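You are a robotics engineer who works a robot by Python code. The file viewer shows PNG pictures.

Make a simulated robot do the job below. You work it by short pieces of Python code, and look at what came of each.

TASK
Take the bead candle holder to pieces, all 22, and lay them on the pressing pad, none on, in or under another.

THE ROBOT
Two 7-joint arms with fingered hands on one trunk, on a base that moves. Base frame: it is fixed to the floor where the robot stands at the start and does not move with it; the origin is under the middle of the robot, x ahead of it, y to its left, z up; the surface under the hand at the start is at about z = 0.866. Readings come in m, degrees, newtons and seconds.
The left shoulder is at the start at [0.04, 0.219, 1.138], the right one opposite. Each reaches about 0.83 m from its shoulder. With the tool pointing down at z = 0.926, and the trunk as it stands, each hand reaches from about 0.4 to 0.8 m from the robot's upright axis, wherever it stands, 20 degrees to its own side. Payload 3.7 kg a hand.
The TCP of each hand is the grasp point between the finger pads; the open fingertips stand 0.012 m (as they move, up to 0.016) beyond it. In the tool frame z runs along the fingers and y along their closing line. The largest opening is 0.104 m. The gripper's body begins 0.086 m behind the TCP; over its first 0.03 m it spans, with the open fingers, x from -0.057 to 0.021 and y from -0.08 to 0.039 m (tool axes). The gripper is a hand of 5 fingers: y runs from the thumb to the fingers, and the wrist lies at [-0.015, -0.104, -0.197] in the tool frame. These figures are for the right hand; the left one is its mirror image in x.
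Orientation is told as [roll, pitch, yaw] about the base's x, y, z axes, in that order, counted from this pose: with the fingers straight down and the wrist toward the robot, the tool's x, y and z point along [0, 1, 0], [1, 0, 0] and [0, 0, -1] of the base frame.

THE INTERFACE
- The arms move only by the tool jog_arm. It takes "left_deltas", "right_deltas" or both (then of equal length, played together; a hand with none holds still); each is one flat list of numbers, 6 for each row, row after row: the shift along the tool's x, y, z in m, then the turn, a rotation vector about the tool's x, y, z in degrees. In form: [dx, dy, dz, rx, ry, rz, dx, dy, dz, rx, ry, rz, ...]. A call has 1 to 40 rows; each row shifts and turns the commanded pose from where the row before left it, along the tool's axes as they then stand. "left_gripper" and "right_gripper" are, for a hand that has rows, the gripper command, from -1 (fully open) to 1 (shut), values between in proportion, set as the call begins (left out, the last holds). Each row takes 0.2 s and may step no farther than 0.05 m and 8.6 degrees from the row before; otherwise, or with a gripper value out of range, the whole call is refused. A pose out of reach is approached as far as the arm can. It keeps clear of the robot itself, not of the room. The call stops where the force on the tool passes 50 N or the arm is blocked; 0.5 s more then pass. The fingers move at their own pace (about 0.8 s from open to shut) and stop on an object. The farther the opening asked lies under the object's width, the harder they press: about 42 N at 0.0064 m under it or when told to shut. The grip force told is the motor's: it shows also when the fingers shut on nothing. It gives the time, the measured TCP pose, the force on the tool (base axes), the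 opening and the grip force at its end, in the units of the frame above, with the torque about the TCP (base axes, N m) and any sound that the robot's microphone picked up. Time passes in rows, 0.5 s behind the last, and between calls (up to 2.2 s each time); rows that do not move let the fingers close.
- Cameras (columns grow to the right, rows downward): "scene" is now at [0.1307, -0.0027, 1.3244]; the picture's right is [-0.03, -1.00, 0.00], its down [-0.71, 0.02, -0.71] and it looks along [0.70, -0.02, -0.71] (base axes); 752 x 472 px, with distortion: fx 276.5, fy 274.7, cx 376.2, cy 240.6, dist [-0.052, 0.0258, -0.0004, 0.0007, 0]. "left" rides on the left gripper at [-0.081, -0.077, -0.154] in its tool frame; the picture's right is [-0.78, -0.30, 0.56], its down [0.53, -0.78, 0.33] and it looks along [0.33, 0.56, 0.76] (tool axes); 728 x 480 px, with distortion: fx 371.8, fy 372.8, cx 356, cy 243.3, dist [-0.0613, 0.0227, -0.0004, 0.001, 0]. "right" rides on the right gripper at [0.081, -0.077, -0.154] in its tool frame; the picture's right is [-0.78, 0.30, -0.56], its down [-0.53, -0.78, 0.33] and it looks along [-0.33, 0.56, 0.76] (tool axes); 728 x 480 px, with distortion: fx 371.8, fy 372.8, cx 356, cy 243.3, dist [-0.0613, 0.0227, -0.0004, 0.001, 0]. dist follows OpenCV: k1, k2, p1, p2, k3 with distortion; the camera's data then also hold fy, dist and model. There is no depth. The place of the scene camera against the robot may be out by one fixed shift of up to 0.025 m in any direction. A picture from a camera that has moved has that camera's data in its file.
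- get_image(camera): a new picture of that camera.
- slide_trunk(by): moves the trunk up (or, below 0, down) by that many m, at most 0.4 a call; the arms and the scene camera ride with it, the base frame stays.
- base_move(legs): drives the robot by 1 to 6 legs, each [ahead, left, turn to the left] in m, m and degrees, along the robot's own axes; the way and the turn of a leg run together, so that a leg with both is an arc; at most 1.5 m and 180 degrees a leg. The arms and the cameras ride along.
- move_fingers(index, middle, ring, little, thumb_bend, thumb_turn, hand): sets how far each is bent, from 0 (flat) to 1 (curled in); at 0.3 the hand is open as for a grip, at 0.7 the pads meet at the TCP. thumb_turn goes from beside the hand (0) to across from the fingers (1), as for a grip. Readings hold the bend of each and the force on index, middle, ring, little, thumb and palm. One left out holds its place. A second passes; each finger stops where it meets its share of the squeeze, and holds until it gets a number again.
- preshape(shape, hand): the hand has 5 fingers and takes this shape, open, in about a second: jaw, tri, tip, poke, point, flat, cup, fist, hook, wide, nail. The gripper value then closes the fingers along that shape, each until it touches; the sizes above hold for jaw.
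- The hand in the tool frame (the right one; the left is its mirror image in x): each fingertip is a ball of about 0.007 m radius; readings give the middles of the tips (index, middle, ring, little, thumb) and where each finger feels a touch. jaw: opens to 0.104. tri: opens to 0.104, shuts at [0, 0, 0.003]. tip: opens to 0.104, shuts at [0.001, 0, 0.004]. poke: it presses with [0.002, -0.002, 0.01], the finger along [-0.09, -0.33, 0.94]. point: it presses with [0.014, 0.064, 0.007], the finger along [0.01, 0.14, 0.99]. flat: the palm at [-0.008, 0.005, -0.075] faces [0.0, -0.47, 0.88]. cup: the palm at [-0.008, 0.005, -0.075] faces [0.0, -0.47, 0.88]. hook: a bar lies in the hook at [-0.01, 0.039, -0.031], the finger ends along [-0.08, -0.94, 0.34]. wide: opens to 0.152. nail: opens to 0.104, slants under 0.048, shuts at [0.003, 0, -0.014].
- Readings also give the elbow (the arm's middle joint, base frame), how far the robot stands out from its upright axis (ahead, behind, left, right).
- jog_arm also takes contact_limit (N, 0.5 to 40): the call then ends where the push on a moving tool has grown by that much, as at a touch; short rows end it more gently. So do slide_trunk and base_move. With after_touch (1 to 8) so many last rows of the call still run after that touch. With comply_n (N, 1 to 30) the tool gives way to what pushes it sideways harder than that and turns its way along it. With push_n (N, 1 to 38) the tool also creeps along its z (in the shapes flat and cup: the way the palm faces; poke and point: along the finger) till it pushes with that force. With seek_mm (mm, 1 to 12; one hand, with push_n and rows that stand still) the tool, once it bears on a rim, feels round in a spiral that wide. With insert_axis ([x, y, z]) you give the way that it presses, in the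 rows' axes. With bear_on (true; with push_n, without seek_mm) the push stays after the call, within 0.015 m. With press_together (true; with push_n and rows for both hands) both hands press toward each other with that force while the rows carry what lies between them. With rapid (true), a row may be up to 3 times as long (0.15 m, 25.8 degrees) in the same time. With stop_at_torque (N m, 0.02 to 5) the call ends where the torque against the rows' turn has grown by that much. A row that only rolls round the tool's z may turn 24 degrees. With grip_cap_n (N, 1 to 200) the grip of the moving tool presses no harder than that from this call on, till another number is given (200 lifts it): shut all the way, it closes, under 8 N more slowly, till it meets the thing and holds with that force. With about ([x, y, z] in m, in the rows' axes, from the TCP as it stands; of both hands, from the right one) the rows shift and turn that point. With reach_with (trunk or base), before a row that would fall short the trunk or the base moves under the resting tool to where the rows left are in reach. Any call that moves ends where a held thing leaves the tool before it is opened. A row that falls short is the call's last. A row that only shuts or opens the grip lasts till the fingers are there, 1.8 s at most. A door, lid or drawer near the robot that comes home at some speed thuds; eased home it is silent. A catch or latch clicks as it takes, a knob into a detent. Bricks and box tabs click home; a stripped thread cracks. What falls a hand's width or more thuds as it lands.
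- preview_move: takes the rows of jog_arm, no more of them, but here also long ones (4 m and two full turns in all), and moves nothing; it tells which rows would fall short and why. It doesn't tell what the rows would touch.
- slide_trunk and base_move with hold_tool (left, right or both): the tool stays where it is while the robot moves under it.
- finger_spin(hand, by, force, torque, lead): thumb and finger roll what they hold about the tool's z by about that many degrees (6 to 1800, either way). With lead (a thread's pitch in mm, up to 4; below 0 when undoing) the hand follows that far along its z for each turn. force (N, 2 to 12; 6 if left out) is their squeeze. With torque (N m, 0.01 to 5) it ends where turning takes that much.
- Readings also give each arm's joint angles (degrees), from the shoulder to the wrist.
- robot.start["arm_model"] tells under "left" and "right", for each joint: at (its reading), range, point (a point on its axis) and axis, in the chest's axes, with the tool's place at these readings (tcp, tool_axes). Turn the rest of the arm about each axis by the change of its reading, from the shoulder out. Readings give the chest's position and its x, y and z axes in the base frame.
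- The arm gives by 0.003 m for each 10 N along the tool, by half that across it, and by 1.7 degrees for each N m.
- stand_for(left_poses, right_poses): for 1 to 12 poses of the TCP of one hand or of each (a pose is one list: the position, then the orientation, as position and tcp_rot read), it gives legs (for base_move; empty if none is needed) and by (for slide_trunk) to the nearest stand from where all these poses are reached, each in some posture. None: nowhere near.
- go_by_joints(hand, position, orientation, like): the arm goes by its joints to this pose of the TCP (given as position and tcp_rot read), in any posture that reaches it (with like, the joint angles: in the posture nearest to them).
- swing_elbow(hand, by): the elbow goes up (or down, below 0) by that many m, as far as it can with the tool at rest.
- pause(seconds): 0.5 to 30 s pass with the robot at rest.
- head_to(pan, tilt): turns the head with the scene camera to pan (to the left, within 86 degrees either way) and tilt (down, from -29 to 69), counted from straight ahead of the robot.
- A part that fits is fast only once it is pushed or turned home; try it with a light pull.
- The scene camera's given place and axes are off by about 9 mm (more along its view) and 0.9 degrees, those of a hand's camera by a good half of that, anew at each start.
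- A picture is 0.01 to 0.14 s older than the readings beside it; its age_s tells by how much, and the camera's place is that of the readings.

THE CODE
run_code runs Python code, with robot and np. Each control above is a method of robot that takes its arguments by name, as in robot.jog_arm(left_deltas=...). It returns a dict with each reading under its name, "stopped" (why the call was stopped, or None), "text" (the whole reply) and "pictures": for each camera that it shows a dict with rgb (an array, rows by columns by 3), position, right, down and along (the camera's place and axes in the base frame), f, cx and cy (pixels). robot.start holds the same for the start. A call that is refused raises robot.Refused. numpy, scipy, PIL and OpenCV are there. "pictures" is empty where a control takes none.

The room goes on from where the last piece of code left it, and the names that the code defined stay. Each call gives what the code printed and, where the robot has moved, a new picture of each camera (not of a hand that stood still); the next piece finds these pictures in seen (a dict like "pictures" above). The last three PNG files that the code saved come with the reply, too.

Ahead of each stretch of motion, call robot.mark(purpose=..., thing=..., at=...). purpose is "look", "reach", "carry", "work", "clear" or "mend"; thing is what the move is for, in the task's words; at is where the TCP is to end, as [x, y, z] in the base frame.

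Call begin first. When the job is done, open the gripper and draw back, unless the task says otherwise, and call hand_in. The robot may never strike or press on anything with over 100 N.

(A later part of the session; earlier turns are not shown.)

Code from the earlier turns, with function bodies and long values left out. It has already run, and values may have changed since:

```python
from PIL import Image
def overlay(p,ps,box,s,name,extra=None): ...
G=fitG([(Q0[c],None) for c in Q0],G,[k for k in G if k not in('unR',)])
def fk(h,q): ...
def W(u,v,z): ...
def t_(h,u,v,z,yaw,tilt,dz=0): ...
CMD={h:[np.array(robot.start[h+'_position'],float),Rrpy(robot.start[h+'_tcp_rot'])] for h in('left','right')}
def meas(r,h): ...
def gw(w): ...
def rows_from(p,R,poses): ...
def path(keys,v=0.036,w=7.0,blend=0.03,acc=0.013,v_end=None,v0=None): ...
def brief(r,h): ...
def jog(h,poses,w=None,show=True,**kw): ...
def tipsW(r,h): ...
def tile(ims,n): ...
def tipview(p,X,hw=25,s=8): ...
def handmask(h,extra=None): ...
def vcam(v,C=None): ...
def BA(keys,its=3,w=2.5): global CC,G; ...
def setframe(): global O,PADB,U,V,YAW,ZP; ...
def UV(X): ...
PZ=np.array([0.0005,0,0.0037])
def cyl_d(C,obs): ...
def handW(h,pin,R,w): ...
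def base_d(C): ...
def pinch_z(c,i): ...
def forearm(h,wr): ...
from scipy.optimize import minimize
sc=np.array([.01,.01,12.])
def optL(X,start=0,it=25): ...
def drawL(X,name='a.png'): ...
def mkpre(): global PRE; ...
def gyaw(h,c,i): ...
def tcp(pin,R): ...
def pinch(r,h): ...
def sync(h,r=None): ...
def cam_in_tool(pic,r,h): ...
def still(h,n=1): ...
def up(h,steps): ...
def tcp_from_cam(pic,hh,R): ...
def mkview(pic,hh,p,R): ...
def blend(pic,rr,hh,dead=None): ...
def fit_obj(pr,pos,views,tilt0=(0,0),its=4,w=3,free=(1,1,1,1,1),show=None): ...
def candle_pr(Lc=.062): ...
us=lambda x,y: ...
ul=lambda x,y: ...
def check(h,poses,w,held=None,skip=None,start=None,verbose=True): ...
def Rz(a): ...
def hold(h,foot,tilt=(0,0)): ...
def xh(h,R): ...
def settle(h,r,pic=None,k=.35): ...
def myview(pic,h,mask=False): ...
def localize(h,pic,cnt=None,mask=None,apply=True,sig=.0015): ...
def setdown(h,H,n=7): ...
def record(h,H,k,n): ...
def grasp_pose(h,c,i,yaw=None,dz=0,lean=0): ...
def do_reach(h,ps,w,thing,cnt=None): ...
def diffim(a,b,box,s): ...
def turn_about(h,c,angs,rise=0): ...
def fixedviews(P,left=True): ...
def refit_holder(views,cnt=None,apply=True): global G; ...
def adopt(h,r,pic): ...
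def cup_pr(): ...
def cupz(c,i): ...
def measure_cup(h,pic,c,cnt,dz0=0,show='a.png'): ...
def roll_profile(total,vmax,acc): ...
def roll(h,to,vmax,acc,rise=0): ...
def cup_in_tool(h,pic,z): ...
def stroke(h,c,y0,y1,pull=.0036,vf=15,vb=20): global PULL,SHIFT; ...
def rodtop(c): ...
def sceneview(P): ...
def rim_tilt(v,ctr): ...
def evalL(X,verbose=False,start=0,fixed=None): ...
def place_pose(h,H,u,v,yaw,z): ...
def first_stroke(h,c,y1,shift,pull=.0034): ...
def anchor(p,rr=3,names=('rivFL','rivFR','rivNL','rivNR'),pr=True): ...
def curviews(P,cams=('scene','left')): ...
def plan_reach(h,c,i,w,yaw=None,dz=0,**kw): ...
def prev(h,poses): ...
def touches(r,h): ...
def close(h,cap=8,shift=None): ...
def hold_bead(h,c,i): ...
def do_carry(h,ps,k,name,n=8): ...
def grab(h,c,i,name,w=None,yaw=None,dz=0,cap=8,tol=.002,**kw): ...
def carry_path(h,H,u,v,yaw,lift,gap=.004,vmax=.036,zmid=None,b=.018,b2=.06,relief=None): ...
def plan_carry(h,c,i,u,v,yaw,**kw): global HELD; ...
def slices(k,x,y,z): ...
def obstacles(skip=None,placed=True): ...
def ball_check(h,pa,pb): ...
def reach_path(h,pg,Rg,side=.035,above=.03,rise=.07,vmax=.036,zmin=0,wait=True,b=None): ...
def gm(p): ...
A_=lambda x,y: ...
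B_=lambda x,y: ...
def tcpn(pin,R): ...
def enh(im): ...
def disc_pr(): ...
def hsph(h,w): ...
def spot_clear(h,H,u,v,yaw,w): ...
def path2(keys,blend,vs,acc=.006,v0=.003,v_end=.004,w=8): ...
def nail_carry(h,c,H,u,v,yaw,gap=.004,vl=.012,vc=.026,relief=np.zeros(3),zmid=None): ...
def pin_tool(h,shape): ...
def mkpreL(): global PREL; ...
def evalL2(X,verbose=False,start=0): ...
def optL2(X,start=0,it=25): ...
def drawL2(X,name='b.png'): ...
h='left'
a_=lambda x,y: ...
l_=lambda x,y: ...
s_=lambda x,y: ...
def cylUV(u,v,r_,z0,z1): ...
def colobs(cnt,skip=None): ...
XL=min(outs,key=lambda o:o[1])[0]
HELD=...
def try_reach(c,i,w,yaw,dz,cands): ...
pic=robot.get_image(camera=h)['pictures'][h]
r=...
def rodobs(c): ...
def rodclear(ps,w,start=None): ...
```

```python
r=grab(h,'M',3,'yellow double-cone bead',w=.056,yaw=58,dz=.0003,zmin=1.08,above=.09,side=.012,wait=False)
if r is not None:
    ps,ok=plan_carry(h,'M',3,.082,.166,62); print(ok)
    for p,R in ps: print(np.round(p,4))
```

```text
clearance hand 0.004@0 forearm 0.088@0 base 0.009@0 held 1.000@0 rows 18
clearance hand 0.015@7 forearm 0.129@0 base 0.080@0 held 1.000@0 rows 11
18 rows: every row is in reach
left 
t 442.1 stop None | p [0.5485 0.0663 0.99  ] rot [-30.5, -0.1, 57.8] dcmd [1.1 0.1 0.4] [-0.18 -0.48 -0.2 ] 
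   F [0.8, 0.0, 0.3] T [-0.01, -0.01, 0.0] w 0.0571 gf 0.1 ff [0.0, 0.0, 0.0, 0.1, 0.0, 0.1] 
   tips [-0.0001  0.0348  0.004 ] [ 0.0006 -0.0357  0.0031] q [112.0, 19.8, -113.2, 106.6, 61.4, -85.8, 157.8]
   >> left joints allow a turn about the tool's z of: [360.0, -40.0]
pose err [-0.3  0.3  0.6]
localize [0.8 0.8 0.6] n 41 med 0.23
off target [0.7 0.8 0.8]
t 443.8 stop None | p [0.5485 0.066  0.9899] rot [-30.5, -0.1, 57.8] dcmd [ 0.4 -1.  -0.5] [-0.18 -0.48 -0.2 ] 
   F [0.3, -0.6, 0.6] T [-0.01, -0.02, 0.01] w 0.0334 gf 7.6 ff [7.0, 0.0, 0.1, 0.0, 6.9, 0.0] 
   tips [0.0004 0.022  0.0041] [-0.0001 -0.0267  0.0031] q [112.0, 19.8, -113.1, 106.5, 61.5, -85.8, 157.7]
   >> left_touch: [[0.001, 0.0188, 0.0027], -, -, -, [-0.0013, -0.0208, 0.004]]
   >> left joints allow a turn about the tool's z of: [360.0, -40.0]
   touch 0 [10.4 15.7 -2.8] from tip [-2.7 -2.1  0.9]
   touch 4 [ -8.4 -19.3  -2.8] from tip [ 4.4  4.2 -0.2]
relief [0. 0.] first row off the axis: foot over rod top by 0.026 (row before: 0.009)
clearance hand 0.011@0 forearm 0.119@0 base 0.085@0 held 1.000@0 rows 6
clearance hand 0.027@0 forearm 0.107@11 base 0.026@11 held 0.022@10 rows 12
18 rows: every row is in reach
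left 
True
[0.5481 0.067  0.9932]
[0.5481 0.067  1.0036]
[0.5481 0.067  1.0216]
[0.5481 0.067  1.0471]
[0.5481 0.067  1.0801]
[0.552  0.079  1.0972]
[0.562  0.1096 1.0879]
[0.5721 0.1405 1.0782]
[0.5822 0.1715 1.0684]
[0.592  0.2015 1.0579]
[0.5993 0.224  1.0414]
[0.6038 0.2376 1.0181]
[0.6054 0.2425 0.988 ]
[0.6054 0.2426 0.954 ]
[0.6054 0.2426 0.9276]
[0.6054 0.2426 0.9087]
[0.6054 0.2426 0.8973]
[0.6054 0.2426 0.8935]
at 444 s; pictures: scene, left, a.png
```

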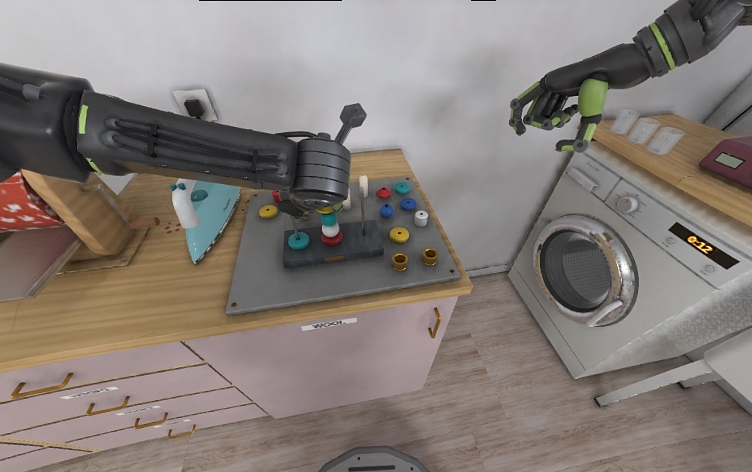

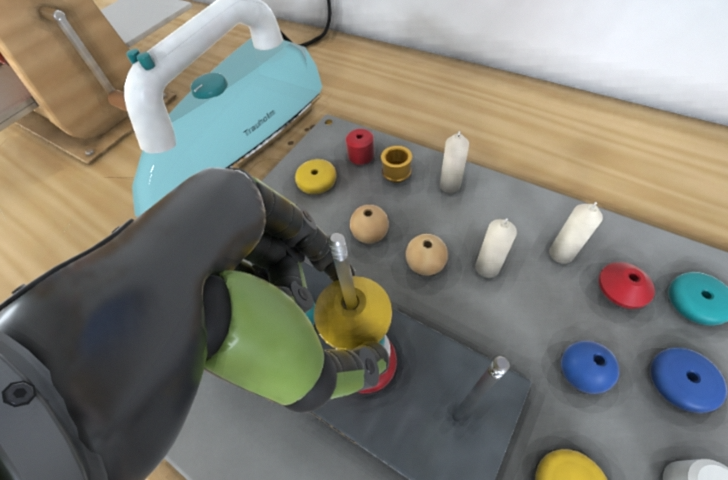

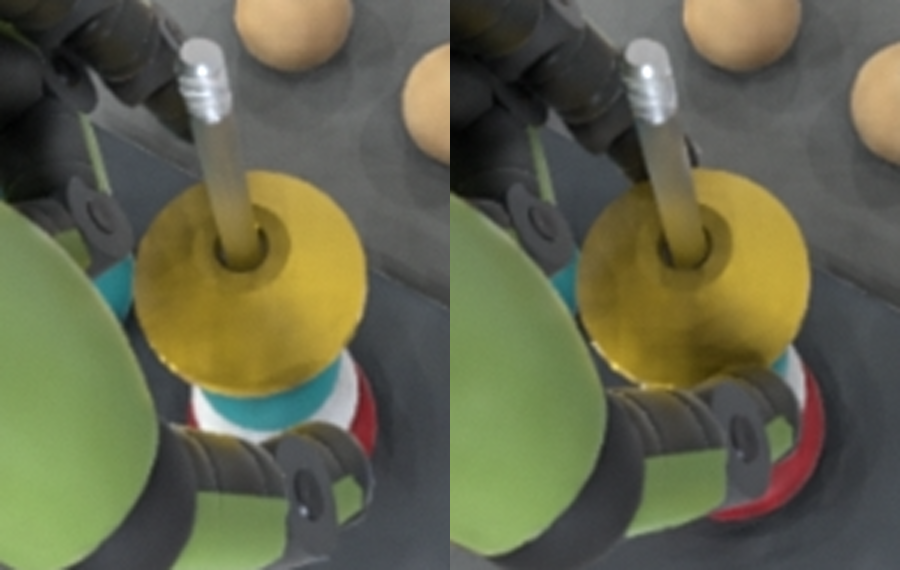

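```python
pic_on=robot.get_image(camera=h)['pictures'][h]
r=do_carry(h,ps,'bic','yellow double-cone bead')
pic=robot.get_image(camera=h)['pictures'][h]; ball_check(h,pic_on,pic)
for yaw in (68,76):
  pg,Rg=grasp_pose(h,'M',2,yaw,-.001)
  for z,a,s in ((1.03,.05,.035),(1.06,.08,.03),(1.08,.11,.012),(1.06,.10,.02),(1.08,.09,.03)):
    ps=reach_path(h,pg,Rg,zmin=z,above=a,side=s); rc=rodclear(ps,.055)
    b2=check(h,ps[4:-3],.055,start=ps[3],verbose=False)
    print(yaw,z,a,s,np.round(b2,3)); print('  L',rc['L']); print('  M',rc['M'])
```

```text
t 447.8 stop None | p [0.6045 0.2421 0.8917] rot [-30.4, 0.0, 61.8] dcmd [-0.9 -0.5 -1.8] [-0.19 -0.35 -0.2 ] 
   F [-0.4, 0.6, -0.2] T [0.02, 0.0, 0.04] w 0.0327 gf 7.8 ff [7.2, 0.1, 0.0, 0.0, 7.2, 0.1] 
   tips [0.0004 0.022  0.0041] [ 0.0005 -0.0253  0.0028] q [98.2, 41.9, -117.4, 100.0, 42.6, -70.6, 147.3]
   >> left_touch: [[0.0008, 0.0184, 0.0039], -, -, -, [0.0003, -0.0215, 0.003]]
   >> left joints allow a turn about the tool's z of: [360.0, -70.0]
pose err [-0.9 -0.5 -1.8]
setdown: stopped in row 5  foot [0.6065 0.2408 0.8698] F [-0.1, -0.3, 1.1] w 0.0328 []
68 1.03 0.05 0.035 [0.01  0.124 0.048 1.   ]
  L [53 54 57 59 61 59 51 40 26 18 22 10 10 12 14 14]
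  M [ 82  83  83  87  97 114 108  88  63  36  22  20  26  21  13  11]
68 1.06 0.08 0.03 [0.015 0.125 0.051 1.   ]
  L [53 54 57 59 61 64 66 67 59 49 48 42 36 22 17 15 14]
  M [ 82  83  83  87  99 119 118 101  78  49  24  16  18  26  18  12  11]
68 1.08 0.11 0.012 [0.011 0.122 0.051 1.   ]
  L [53 54 57 59 61 65 71 79 82 76 74 75 70 51 31 20 16 14]
  M [ 82  83  83  88  99 121 123 110  92  66  38  14  11  18  16  13  11  11]
68 1.06 0.1 0.02 [0.008 0.123 0.049 1.   ]
  L [53 54 57 59 61 63 66 68 66 60 58 61 58 44 27 19 16 14]
  M [ 82  83  83  87  98 117 119 105  84  58  31  10   8  20  19  15  12  11]
68 1.08 0.09 0.03 [0.016 0.125 0.05  1.   ]
  L [53 54 57 59 61 64 70 78 80 70 62 62 52 40 23 17 15 14]
  M [ 82  83  83  87  99 119 124 113  96  72  44  21  16  22  25  17  12  11]
76 1.03 0.05 0.035 [0.011 0.124 0.049 1.   ]
  L [53 54 57 59 60 59 51 39 25 19 19 11 12 13 13 13]
  M [ 82  83  83  87  98 114 107  86  59  31  17  16  25  22  13  11]
76 1.06 0.08 0.03 [0.01  0.123 0.051 1.   ]
  L [53 54 57 59 61 64 66 67 59 49 48 41 37 23 15 14 13]
  M [ 82  83  83  87  99 119 117 100  75  45  19  11  15  27  18  12  11]
76 1.08 0.11 0.012 [0.01  0.116 0.049 1.   ]
  L [53 54 57 59 61 63 69 77 83 80 75 74 72 67 46 27 17 14 13]
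  M [ 82  83  83  87  98 117 125 115 100  79  51  26  11  10  19  16  13  11  11]
76 1.06 0.1 0.02 [0.005 0.118 0.049 1.   ]
  L [53 54 57 59 61 63 66 68 66 60 59 60 58 44 25 16 14 13]
  M [ 82  83  83  87  98 117 119 104  83  55  27   6   5  19  19  15  12  11]
76 1.08 0.09 0.03 [0.012 0.122 0.051 1.   ]
  L [53 54 57 59 61 64 70 78 79 70 63 60 52 42 23 15 14 13]
  M [ 82  83  83  87  99 120 124 112  94  69  39  17  12  21  25  17  12  11]
at 449 s; pictures: scene, left, a.png
```

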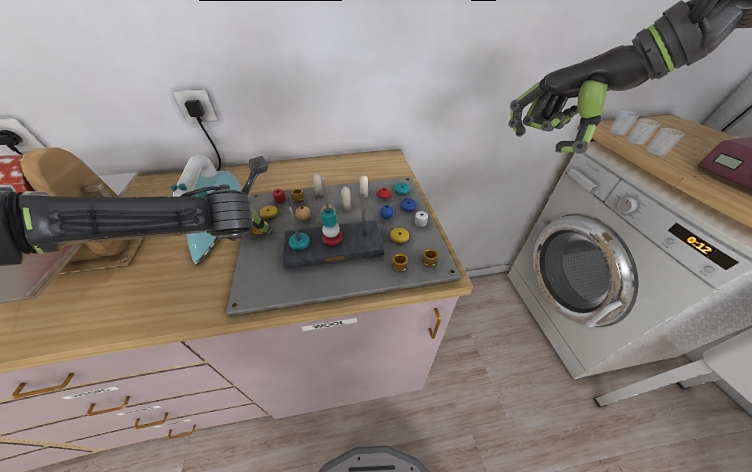

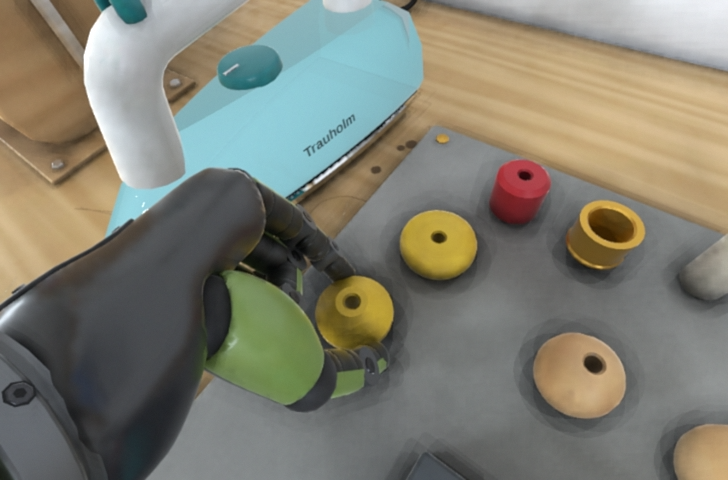

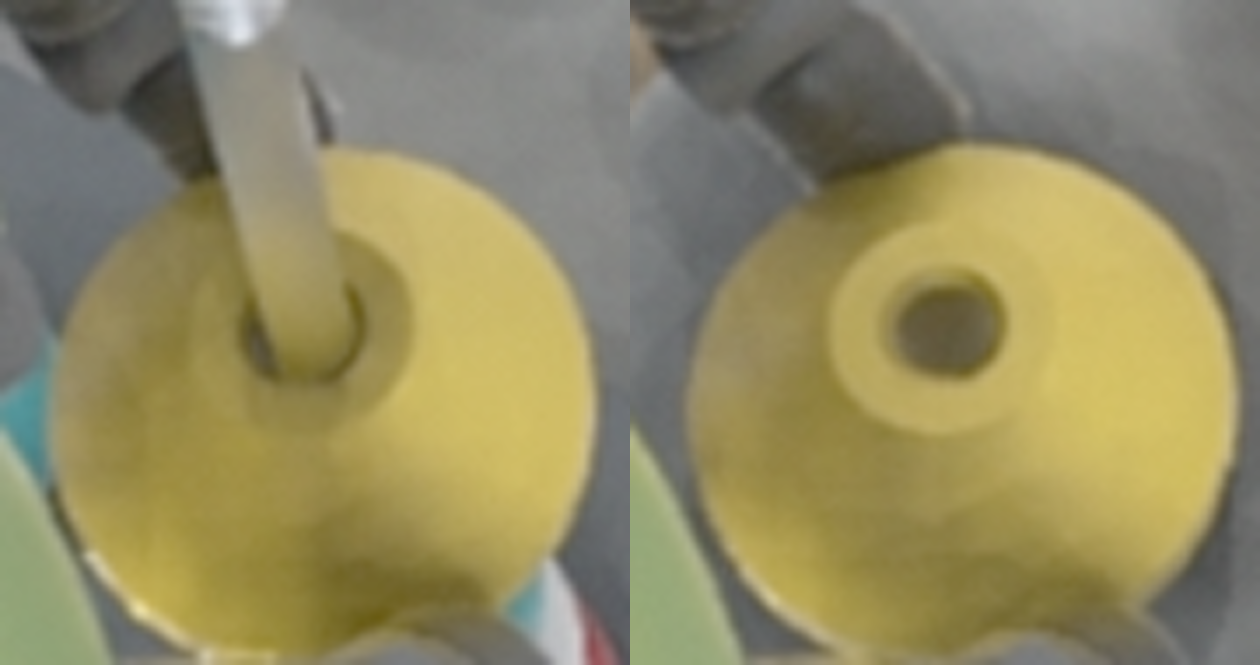

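```python
am=robot.start['arm_model']['left']
print([ (j['range']) for j in (am['joints'] if 'joints' in am else am)] if not isinstance(am,dict) or 'joints' in am else am)
pg,Rg=grasp_pose(h,'M',2,68,-.001)
ps=reach_path(h,pg,Rg,zmin=1.06,above=.08,side=.03)
pv=robot.preview_move(left_deltas=rows_from(*CMD[h],ps)); print(pv['text'])
```

```text
{'at': [108.35, 49.21, -50.73, 94.85, 78.9, -115.28, 38.99], 'range': [[-66.0, 170.0], [-23.0, 147.0], [-147.0, 147.0], [2.0, 144.0], [-164.0, 164.0], [-115.0, 115.0], [-172.0, 172.0]], 'point': [[0.0377, 0.1498, 0.0008], [0.0377, 0.2183, 0.0008], [0.0966, 0.2903, 0.0206], [0.2413, 0.4483, 0.0824], [0.2825, 0.4093, 0.1595], [0.3426, 0.2961, 0.3119], [0.3759, 0.2961, 0.2681]], 'axis': [[0.0, -1.0, -0.0007], [-0.3168, -0.0007, 0.9485], [-0.6196, -0.757, -0.2075], [0.6999, -0.4131, -0.5827], [-0.3017, 0.5685, -0.7653], [-0.5006, -0.7777, -0.3803], [-0.6048, -0.0001, 0.7964]], 'slides': [False, False, False, False, False, False, False], 'tcp': [0.4478, 0.2811, 0.1151], 'tool_axes': [[-0.0006, 1.0, -0.0004], [1.0, 0.0006, 0.0038], [0.0038, -0.0004, -1.0]]}
every row is in reach
left fingertips at the last pose, as now bent (base frame): [[0.557, 0.086, 0.96], [0.512, 0.078, 1.01], [0.495, 0.082, 1.007], [0.483, 0.085, 1.006], [0.539, 0.041, 0.961]]
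at 449 s; pictures: scene
```

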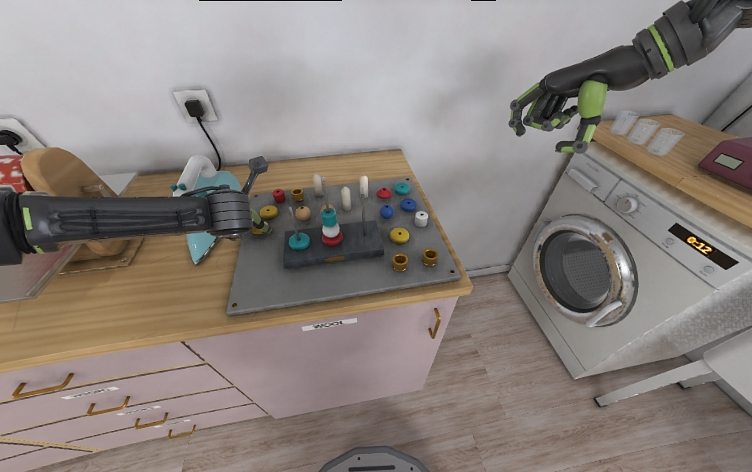

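```python
r=grab(h,'M',2,'teal cylinder bead',w=.055,yaw=66,dz=-.001,zmin=1.06,above=.08,side=.03)
if r is not None:
    ps,ok=plan_carry(h,'M',2,-.062,.135,86); print(ok)
    for p,R in ps: print(np.round(p,4))
```

```text
clearance hand 0.003@16 forearm 0.104@16 base 0.019@0 held 1.000@0 rows 17
clearance hand 0.016@7 forearm 0.125@0 base 0.050@0 held 1.000@0 rows 10
17 rows: every row is in reach
left 
t 454.0 stop None | p [0.5468 0.0655 0.9642] rot [-29.5, 0.1, 65.6] dcmd [-0.5 -0.5  1.1] [ 0.11  0.5  -0.4 ] 
   F [-0.7, -0.4, -0.5] T [-0.01, 0.03, -0.01] w 0.0558 gf 0.0 ff [0.0, 0.1, 0.0, 0.0, 0.1, 0.1] 
   tips [0.0001 0.0351 0.0036] [-0.0001 -0.0366  0.0035] q [105.5, 16.5, -110.2, 102.6, 60.5, -93.5, 163.1]
   >> left joints allow a turn about the tool's z of: [360.0, -30.0]
pose err [-0.4 -0.8  1.1]
localize [-0.1  1.   0. ] n 47 med 0.26
off target [-0.3  0.7  0.4]
t 455.9 stop None | p [0.5472 0.0657 0.9642] rot [-29.5, 0.1, 65.7] dcmd [ 0.2 -1.   0.7] [ 0.11  0.5  -0.3 ] 
   F [1.0, 0.1, -0.1] T [0.05, 0.0, 0.0] w 0.0239 gf 7.8 ff [8.6, 0.1, 0.1, 0.0, 7.2, 0.0] 
   tips [0.0001 0.0176 0.0046] [ 0.0013 -0.022   0.0031] q [105.5, 16.5, -110.2, 102.6, 60.5, -93.5, 163.1]
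   >> left_touch: [[-0.0013, 0.013, 0.0037], -, -, -, [0.0011, -0.0155, 0.0021]]
   >> left joints allow a turn about the tool's z of: [360.0, -30.0]
   touch 0 [ 8.  10.7 -2.6] from tip [-1.2 -4.5  1.5]
   touch 4 [ -6.2 -14.2  -2.4] from tip [2.3 6.1 1. ]
relief [0. 0.] first row off the axis: foot over rod top by 0.025 (row before: 0.014)
clearance hand 0.009@0 forearm 0.105@0 base 0.058@0 held 1.000@0 rows 7
clearance hand 0.036@0 forearm 0.148@10 base 0.014@10 held 0.020@8 rows 11
18 rows: left hand would fall short: row 11, 12, 13, 14, 16 (row 11: joint 6, 7 at its end (1 is at the shoulder); short by 0.004 m and 1.0 degrees; another posture of the arm reaches the last pose; with reach_with the robot looks for a place from which the rows are in reach)
left 
False
[0.547  0.0667 0.9664]
[0.547  0.0667 0.9768]
[0.547  0.0667 0.9948]
[0.547  0.0667 1.0204]
[0.547  0.0667 1.0536]
[0.547  0.0667 1.0877]
[0.5375 0.0811 1.0987]
[0.5196 0.1085 1.0889]
[0.5017 0.1358 1.0791]
[0.4853 0.1609 1.0672]
[0.4738 0.1783 1.0486]
[0.4675 0.188  1.0231]
[0.4661 0.1902 0.9909]
[0.4661 0.1902 0.9567]
[0.4661 0.1902 0.9302]
[0.4661 0.1902 0.9112]
[0.4661 0.1902 0.8998]
[0.4661 0.1902 0.8961]
at 456 s; pictures: scene, left, a.png
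```

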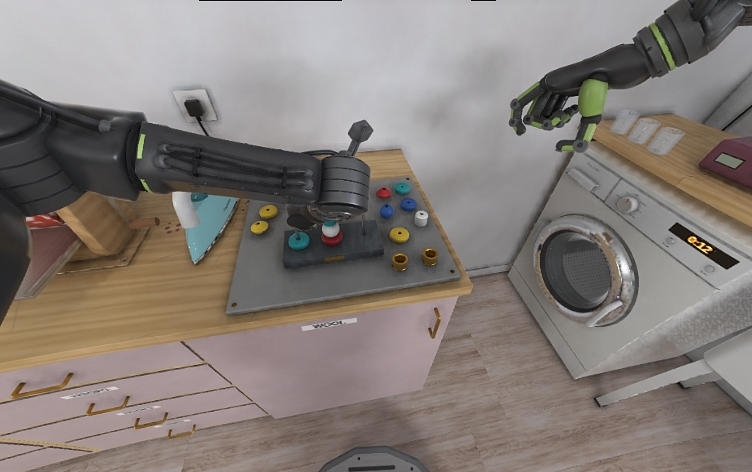

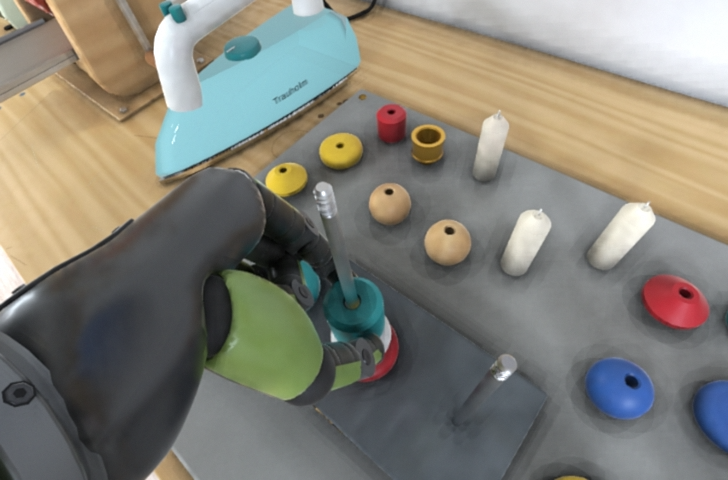

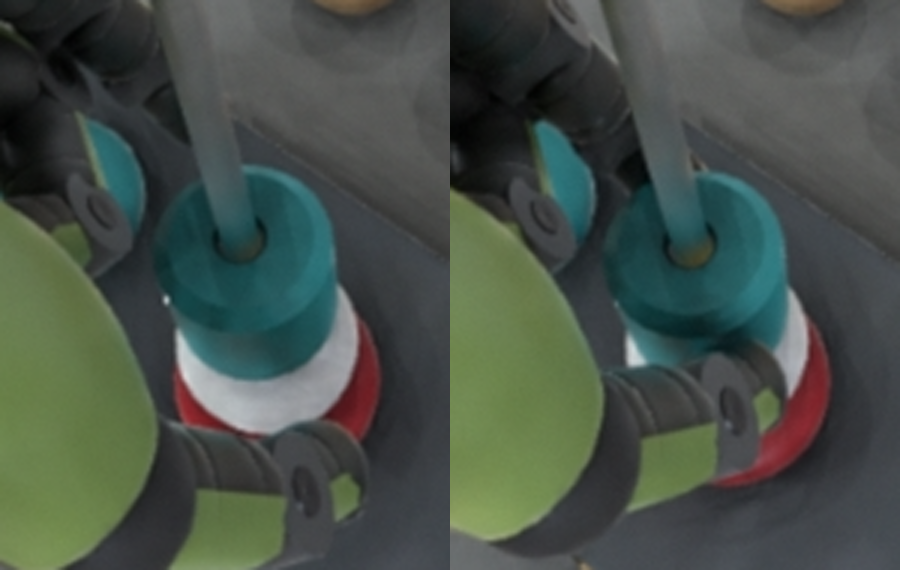

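```python
def optL3(X,start,ymax=52,it=40):
    def fx(x):
        Y=X.copy(); Y[start:]=x.reshape(-1,3)*sc
        return evalL2(Y,start=start)+sum((max(0,y-ymax)/5)**2 for y in Y[start:,2])
    s=minimize(fx,(X[start:]/sc).ravel(),method='L-BFGS-B',options=dict(maxiter=it,eps=1e-3)); Y=X.copy(); Y[start:]=s.x.reshape(-1,3)*sc; return Y,s.fun
res=[]
for init in ([[-.07,.15,50],[.021,.162,55],[-.093,.04,45],[-.092,-.04,45]],
             [[.02,.165,55],[-.05,.155,50],[-.093,.06,45],[-.092,-.02,45]],
             [[.03,.15,55],[-.04,.15,50],[-.09,.10,30],[-.092,.02,45]],
             [[-.085,-.02,45],[.021,.162,55],[-.05,.16,30],[-.092,.07,45]],
             [[-.085,.05,45],[.021,.162,55],[-.04,.16,30],[-.092,.12,45]]):
    X=XL.copy(); X[7:]=init
    Y,f=optL3(X,7); res.append((f,Y)); print('cost',f); evalL2(Y,True,7)
```

```text
cost 9.314844051285966
7 M cyl uv -0.009 0.168 yaw 35 col 0.037 base 0.042 placed 0.039 grasp 0.091 gap 0.056 edge 0.024 gb 0.049 D 0.337
8 M ball uv 0.034 0.160 yaw 54 col 0.025 base 0.021 placed 0.004 grasp 0.077 gap 0.010 edge 0.017 gb 0.037 D 0.373
9 L disc uv -0.093 0.033 yaw 53 col 0.041 base 0.006 placed 0.082 grasp 0.018 gap 0.123 edge 0.017 gb 0.024 D 0.344
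10 M disc uv -0.097 -0.058 yaw 51 col 0.045 base 0.008 placed 0.016 grasp 0.030 gap 0.033 edge 0.014 gb 0.028 D 0.399
cost 11.13154430364842
7 M cyl uv 0.028 0.152 yaw 53 col 0.019 base 0.015 placed 0.007 grasp 0.091 gap 0.021 edge 0.040 gb 0.032 D 0.369
8 M ball uv -0.015 0.162 yaw 55 col 0.040 base 0.021 placed 0.014 grasp 0.077 gap 0.011 edge 0.015 gb 0.039 D 0.327
9 L disc uv -0.096 0.028 yaw 53 col 0.043 base 0.008 placed 0.076 grasp 0.013 gap 0.116 edge 0.015 gb 0.026 D 0.345
10 M disc uv -0.096 -0.066 yaw 53 col 0.048 base 0.009 placed 0.018 grasp 0.031 gap 0.025 edge 0.015 gb 0.027 D 0.410
cost 11.131550116570727
7 M cyl uv 0.028 0.152 yaw 53 col 0.019 base 0.015 placed 0.007 grasp 0.091 gap 0.021 edge 0.040 gb 0.032 D 0.369
8 M ball uv -0.015 0.162 yaw 55 col 0.040 base 0.021 placed 0.014 grasp 0.077 gap 0.011 edge 0.015 gb 0.039 D 0.327
9 L disc uv -0.096 0.028 yaw 53 col 0.043 base 0.008 placed 0.076 grasp 0.013 gap 0.116 edge 0.015 gb 0.026 D 0.345
10 M disc uv -0.096 -0.066 yaw 53 col 0.048 base 0.009 placed 0.018 grasp 0.031 gap 0.025 edge 0.015 gb 0.027 D 0.410
cost 4.129850793050937
7 M cyl uv -0.091 -0.035 yaw 52 col 0.031 base 0.015 placed 0.051 grasp 0.091 gap 0.064 edge 0.028 gb 0.029 D 0.353
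8 M ball uv 0.023 0.160 yaw 53 col 0.026 base 0.021 placed 0.014 grasp 0.051 gap 0.022 edge 0.017 gb 0.037 D 0.362
9 L disc uv -0.038 0.159 yaw 55 col 0.049 base 0.023 placed 0.015 grasp 0.016 gap 0.021 edge 0.025 gb 0.032 D 0.336
10 M disc uv -0.096 0.027 yaw 53 col 0.043 base 0.009 placed 0.021 grasp 0.038 gap 0.025 edge 0.015 gb 0.027 D 0.345
cost 4.164318986894599
7 M cyl uv -0.091 -0.056 yaw 52 col 0.036 base 0.016 placed 0.030 grasp 0.091 gap 0.042 edge 0.027 gb 0.030 D 0.368
8 M ball uv 0.023 0.161 yaw 53 col 0.027 base 0.021 placed 0.014 grasp 0.054 gap 0.022 edge 0.016 gb 0.038 D 0.362
9 L disc uv -0.038 0.160 yaw 55 col 0.050 base 0.024 placed 0.015 grasp 0.016 gap 0.021 edge 0.025 gb 0.033 D 0.336
10 M disc uv -0.096 0.027 yaw 53 col 0.043 base 0.008 placed 0.035 grasp 0.038 gap 0.046 edge 0.015 gb 0.027 D 0.345
at 456 s; pictures: none, as the robot has not moved
```

```python
XL2=res[4][1].copy(); XL2[7]=[-.091,-.048,52]
ps,ok=plan_carry(h,'M',2,-.091,-.048,52); print(ok)
for p,R in ps: print(np.round(p,4))
rc=rodclear(ps,.03); print(rc)
```

```text
relief [0. 0.] first row off the axis: foot over rod top by 0.025 (row before: 0.014)
clearance hand 0.009@0 forearm 0.105@0 base 0.058@0 held 1.000@0 rows 7
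clearance hand 0.032@0 forearm 0.161@6 base 0.021@9 held 0.023@0 rows 10
17 rows: every row is in reach
left 
True
[0.547  0.0667 0.9664]
[0.547  0.0667 0.9768]
[0.547  0.0667 0.9949]
[0.547  0.0667 1.0205]
[0.547  0.0667 1.0537]
[0.547  0.0667 1.0878]
[0.533  0.0563 1.0986]
[0.5066 0.0369 1.0888]
[0.4842 0.0204 1.0754]
[0.4702 0.0101 1.0541]
[0.4646 0.006  1.0251]
[0.4645 0.0059 0.991 ]
[0.4645 0.0059 0.9568]
[0.4645 0.0059 0.9302]
[0.4645 0.0059 0.9112]
[0.4645 0.0059 0.8999]
[0.4645 0.0059 0.8961]
{'L': array([ 16,  16,  20,  33,  51,  74,  99, 109, 115, 121, 117, 107, 104, 104, 104, 104, 104]), 'M': array([10, 10, 10, 10, 10, 11, 29, 32, 37, 53, 62, 66, 66, 66, 66, 66, 66]), 'R': array([38, 38, 38, 38, 42, 56, 76, 81, 80, 75, 72, 72, 72, 72, 72, 72, 72])}
at 456 s; pictures: scene
```

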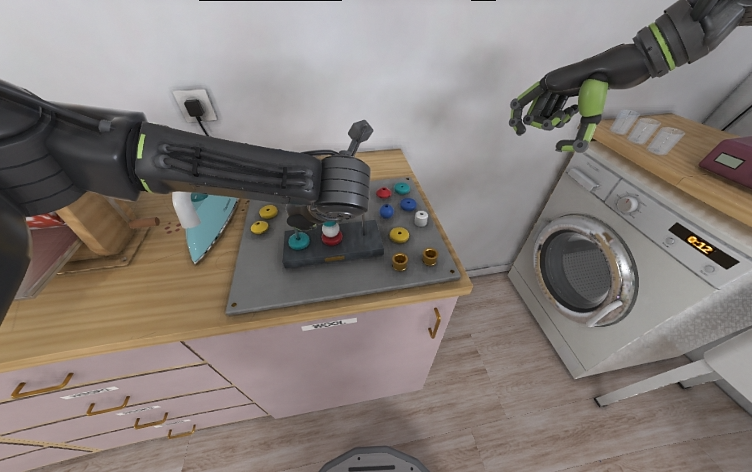

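```python
r=do_carry(h,ps,'cyl','teal cylinder bead')
for yaw in (64,68):
  pg,Rg=grasp_pose(h,'M',1,yaw,0)
  for z,a,s,ri in ((0,.035,.035,.075),(0,.04,.045,.085),(0,.03,.05,.07),(0,.05,.04,.09)):
    ps=reach_path(h,pg,Rg,zmin=z,above=a,side=s,rise=ri); rc=rodclear(ps,.051)
    b2=check(h,ps[4:-3],.051,start=ps[3],verbose=False)
    print(yaw,z,a,s,np.round(b2,3)); print('  L',rc['L']); print('  M',rc['M'])
```

```text
t 460.6 stop None | p [0.4647 0.0055 0.896 ] rot [-29.9, 0.1, 51.9] dcmd [ 0.2 -0.4 -0.1] [-0.02  0.14 -0.1 ] 
   F [0.6, -0.2, 0.1] T [0.02, 0.0, -0.04] w 0.0245 gf 8.6 ff [7.1, 0.0, 0.0, 0.0, 7.1, 0.1] 
   tips [-0.0004  0.017   0.0037] [ 0.0013 -0.022   0.0031] q [91.0, 12.9, -107.2, 115.0, 44.8, -99.9, 167.2]
   >> left_touch: [[-0.0007, 0.0127, 0.0043], -, -, -, [0.0006, -0.0159, 0.0018]]
   >> left joints allow a turn about the tool's z of: [360.0, -20.0]
pose err [ 0.2 -0.4 -0.1]
setdown: stopped in row 6  foot [0.4656 0.0034 0.8711] F [0.0, -0.6, 0.0] w 0.0245 []
64 0 0.035 0.035 [0.008 0.127 0.038 1.   ]
  L [95 95 95 94 84 62 31  9  6  8 13]
  M [57 57 57 57 49 35 26 25 23 14 11]
64 0 0.04 0.045 [0.007 0.131 0.042 1.   ]
  L [95 95 95 94 85 63 30  8  5  7 13]
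  M [57 57 57 57 50 38 31 32 24 14 11]
64 0 0.03 0.05 [0.007 0.131 0.037 1.   ]
  L [95 95 95 94 82 57 28  8  5  7 13]
  M [57 57 57 57 49 38 34 36 25 14 11]
64 0 0.05 0.04 [0.005 0.125 0.039 1.   ]
  L [95 95 95 95 90 75 49 19  6  5  9 13]
  M [57 57 57 57 53 43 30 28 30 22 13 11]
68 0 0.035 0.035 [0.011 0.123 0.037 1.   ]
  L [95 95 95 94 84 64 34 12  8  9 12]
  M [57 57 57 57 49 36 28 26 23 14 11]
68 0 0.04 0.045 [0.01  0.127 0.042 1.   ]
  L [95 95 95 95 86 65 33 11  7  8 12]
  M [57 57 57 57 50 39 32 33 24 14 11]
68 0 0.03 0.05 [0.011 0.127 0.037 1.   ]
  L [95 95 95 94 82 60 31 11  7  8 12]
  M [57 57 57 57 49 39 35 36 24 14 11]
68 0 0.05 0.04 [0.008 0.121 0.039 1.   ]
  L [95 95 95 95 90 77 50 22  8  7  9 13]
  M [57 57 57 57 54 44 32 29 30 22 13 11]
at 462 s; pictures: scene, left
```

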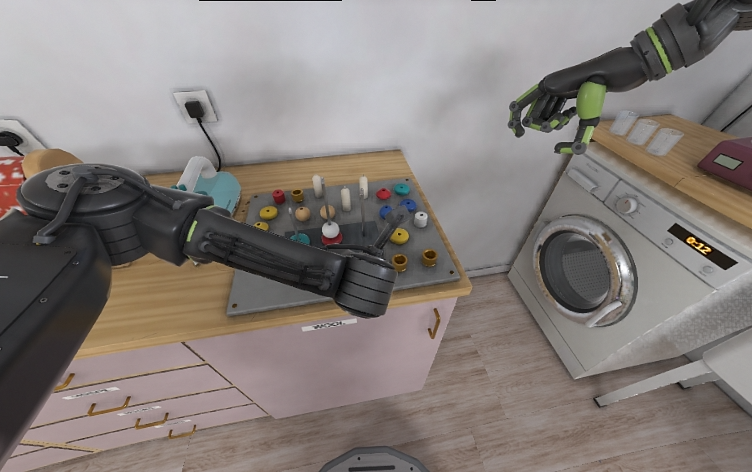

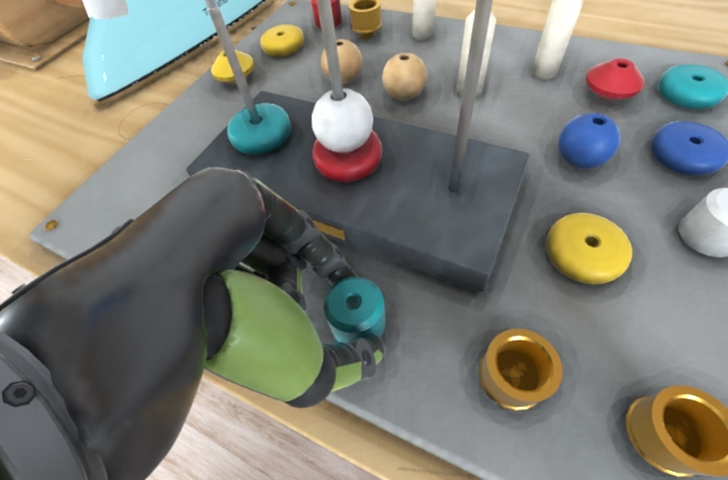

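```python
def reach2(h,pg,Rg,off,rise=.07,vmax=.036,wait=1,b=None,zmin=0):
    p0,R_=CMD[h]; pre=pg+np.array(off); z1=max(p0[2]+rise,zmin)
    return (still(h,wait) if wait else [])+path([CMD[h],(np.r_[p0[:2],z1],R_),(pre,Rg),(pg,Rg)],blend=[b or min(.08,(z1-p0[2])*.55),.025],v=vmax,acc=.011,v0=.005,w=8)
for yaw in (66,70):
  pg,Rg=grasp_pose(h,'M',1,yaw,0)
  for off in ((-.03,0,.03),(-.03,.004,.03),(-.025,-.003,.035),(-.035,-.005,.03)):
    ps=reach2(h,pg,Rg,off,rise=.075); rc=rodclear(ps,.051)
    b2=check(h,ps[4:-3],.051,start=ps[3],verbose=False)
    print(yaw,off,np.round(b2,3)); print('  L',rc['L']); print('  M',rc['M'])
  prev(h,ps)
```

```text
66 (-0.03, 0, 0.03) [0.014 0.127 0.04  1.   ]
  L [95 95 95 94 81 55 25 13 12 13]
  M [57 57 57 56 46 27 18 17 13 11]
66 (-0.03, 0.004, 0.03) [0.016 0.128 0.04  1.   ]
  L [95 95 95 94 80 53 22 11 11 13]
  M [57 57 57 56 45 27 19 20 14 11]
66 (-0.025, -0.003, 0.035) [0.013 0.125 0.04  1.   ]
  L [95 95 95 94 81 55 25 14 13 14]
  M [57 57 57 56 45 25 14 14 13 11]
66 (-0.035, -0.005, 0.03) [0.012 0.128 0.04  1.   ]
  L [95 95 95 94 83 57 28 15 13 14]
  M [57 57 57 57 47 29 18 16 13 11]
10 rows: every row is in reach
left 
70 (-0.03, 0, 0.03) [0.015 0.125 0.04  1.   ]
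  L [95 95 95 94 81 56 26 13 12 13]
  M [57 57 57 56 46 28 19 19 14 11]
70 (-0.03, 0.004, 0.03) [0.016 0.125 0.04  1.   ]
  L [95 95 95 94 80 54 24 12 11 12]
  M [57 57 57 56 46 28 20 21 14 11]
70 (-0.025, -0.003, 0.035) [0.014 0.122 0.04  1.   ]
  L [95 95 95 94 81 55 26 14 13 13]
  M [57 57 57 56 45 26 15 16 13 11]
70 (-0.035, -0.005, 0.03) [0.012 0.121 0.036 1.   ]
  L [95 95 95 94 87 72 47 25 15 13 13]
  M [57 57 57 57 51 39 25 19 17 13 11]
11 rows: every row is in reach
left
at 462 s; pictures: scene
```

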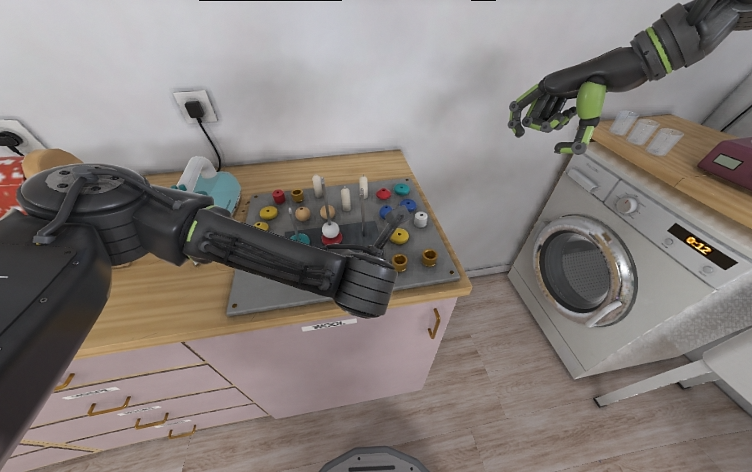

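```python
def grab2(h,ps,w,name,cap=8,tol=.002):
    r,pic=do_reach(h,ps,w,name)
    if r['stopped']: return None
    e=ps[-1][0]-CMD[h][0]
    if np.linalg.norm(e)>.005: print('too far off'); return None
    r=close(h,cap,e if np.linalg.norm(e)>tol else None)
    pic2=robot.get_image(camera=h)['pictures'][h]; box=(272,220,422,410)
    Image.fromarray(tile([overlay(pic,None,box,3,None),overlay(pic2,None,box,3,None)],2)).save('a.png')
    return r
pg,Rg=grasp_pose(h,'M',1,66,0); ps=reach2(h,pg,Rg,(-.03,0,.03),rise=.075)
b=check(h,ps,.051); pv=prev(h,ps)
if min(b)>0 and 'every row' in pv['text']:
    r=grab2(h,ps,.051,'white ball bead')
    pic_on=robot.get_image(camera=h)['pictures'][h]
    if r is not None:
        ps,ok=plan_carry(h,'M',1,.022,.158,55); print(ok)
        for p,R in ps: print(np.round(p,4))
```

```text
clearance hand 0.003@0 forearm 0.099@9 base 0.012@0 held 1.000@0 rows 10
10 rows: every row is in reach
left 
t 465.7 stop None | p [0.5472 0.066  0.9294] rot [-30.0, 0.0, 66.2] dcmd [-0.1  0.  -0.7] [-0.  -0.   0.2] 
   F [0.0, -0.6, -0.4] T [-0.01, 0.0, 0.0] w 0.0509 gf 0.0 ff [0.0, 0.0, 0.1, 0.0, 0.1, 0.2] 
   tips [0.0002 0.0322 0.0037] [ 0.0002 -0.0331  0.0028] q [93.2, 18.1, -103.0, 101.9, 49.3, -99.2, 161.0]
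   >> left joints allow a turn about the tool's z of: [360.0, -30.0]
pose err [-0.4 -0.4 -0.5]
localize [-0.3  0.9  0.1] n 38 med 0.02
off target [-0.4  0.8 -0.1]
t 467.0 stop None | p [0.547  0.0661 0.9291] rot [-30.1, 0.0, 66.2] dcmd [ 0.2 -0.7 -0.9] [-0.04 -0.09  0.2 ] 
   F [0.2, 0.5, -0.1] T [0.01, 0.03, 0.0] w 0.0336 gf 8.3 ff [5.3, 0.0, 0.0, 0.0, 5.3, 0.0] 
   tips [-0.0006  0.0194  0.0031] [-0.0002 -0.0248  0.0032] q [93.2, 18.1, -103.0, 102.0, 49.3, -99.2, 161.1]
   >> left_touch: [[-0.0017, 0.0155, 0.003], -, -, -, [0.0013, -0.0186, 0.001]]
   >> left joints allow a turn about the tool's z of: [360.0, -30.0]
   touch 0 [ 9.  13.  -1.7] from tip [-0.8 -3.9  0.6]
   touch 4 [ -8.1 -16.7  -1.5] from tip [0.3 6.6 1.2]
relief [0. 0.] first row off the axis: foot over rod top by 0.024 (row before: 0.016)
clearance hand 0.011@0 forearm 0.099@0 base 0.025@0 held 1.000@0 rows 8
clearance hand 0.018@10 forearm 0.154@10 base 0.024@10 held 0.023@0 rows 11
19 rows: every row is in reach
left 
True
[0.5468 0.0668 0.9329]
[0.5468 0.0668 0.9435]
[0.5468 0.0668 0.9619]
[0.5468 0.0668 0.988 ]
[0.5468 0.0668 1.0218]
[0.5468 0.0668 1.0565]
[0.5468 0.067  1.0909]
[0.5468 0.0871 1.0988]
[0.5467 0.1204 1.0888]
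[0.5466 0.1537 1.0788]
[0.5465 0.1855 1.0677]
[0.5464 0.2087 1.0502]
[0.5464 0.2222 1.0255]
[0.5464 0.2261 0.9936]
[0.5464 0.2261 0.9588]
[0.5464 0.2261 0.9318]
[0.5464 0.2261 0.9125]
[0.5464 0.2261 0.9009]
[0.5464 0.2261 0.897 ]
at 467 s; pictures: scene, left, a.png
```

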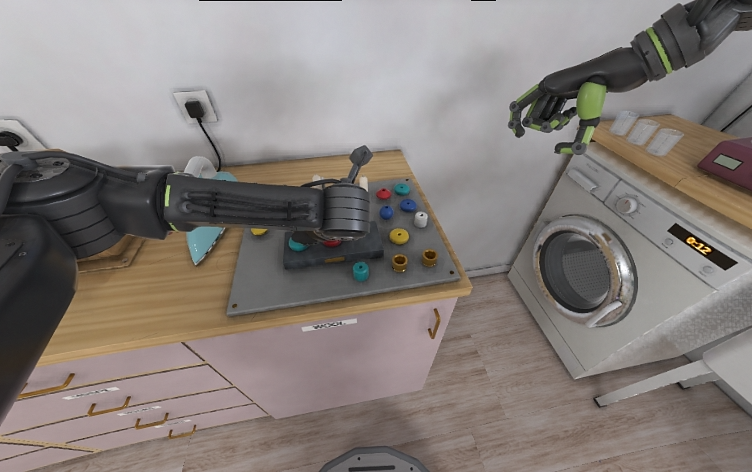

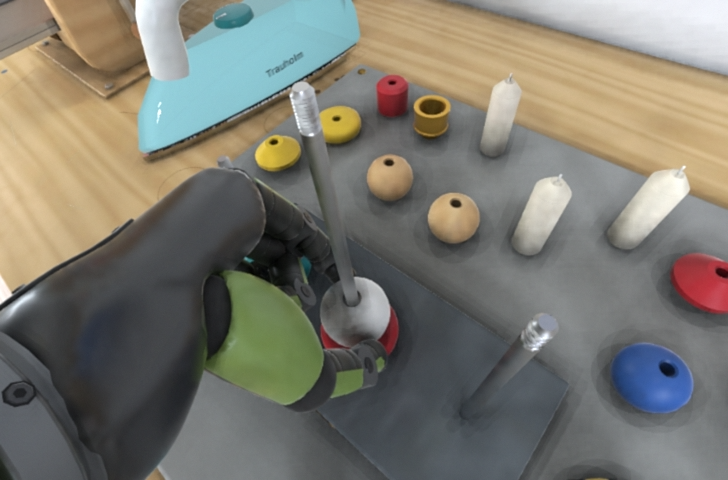

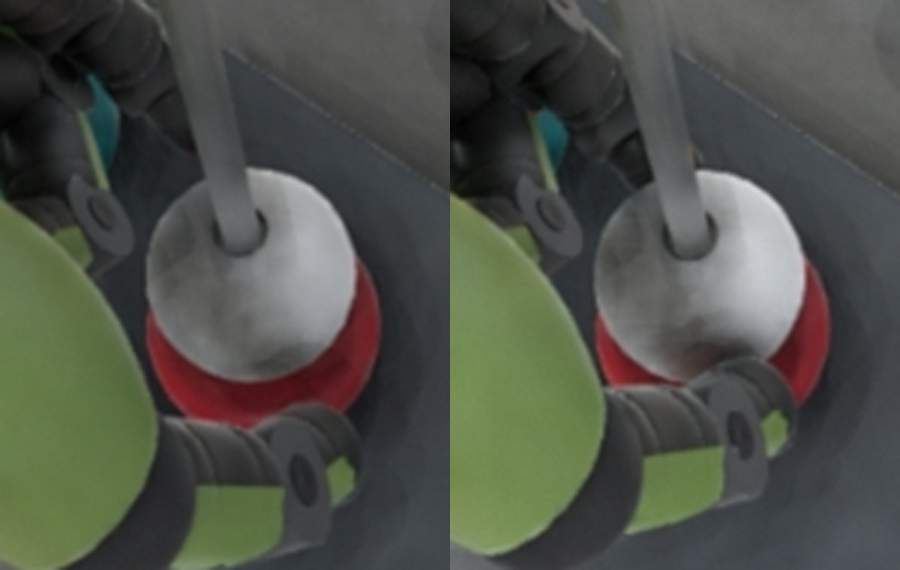

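```python
robot.mark(purpose='carry',thing='white ball bead',at=list(ps[-1][0]-[0,0,.004]))
r=jog(h,ps)
pic=robot.get_image(camera=h)['pictures'][h]; settle(h,r); ball_check(h,pic_on,pic)
```

```text
t 471.5 stop None | p [0.5454 0.2248 0.8952] rot [-29.7, 0.0, 55.1] dcmd [-1.  -1.3 -1.8] [0.17 0.25 0.1 ] 
   F [1.0, -0.4, -0.7] T [0.02, 0.03, 0.0] w 0.0312 gf 8.5 ff [6.0, 0.0, 0.0, 0.1, 6.0, 0.0] 
   tips [0.0002 0.0197 0.0042] [ 0.0003 -0.0234  0.0036] q [91.3, 50.6, -107.2, 115.2, 36.2, -77.6, 142.5]
   >> left_touch: [[-0.0007, 0.0165, 0.0027], -, -, -, [-0.0005, -0.0177, 0.0009]]
   >> left joints allow a turn about the tool's z of: [360.0, -60.0]
pose err [-1.  -1.3 -1.8]
at 472 s; pictures: scene, left, a.png
```

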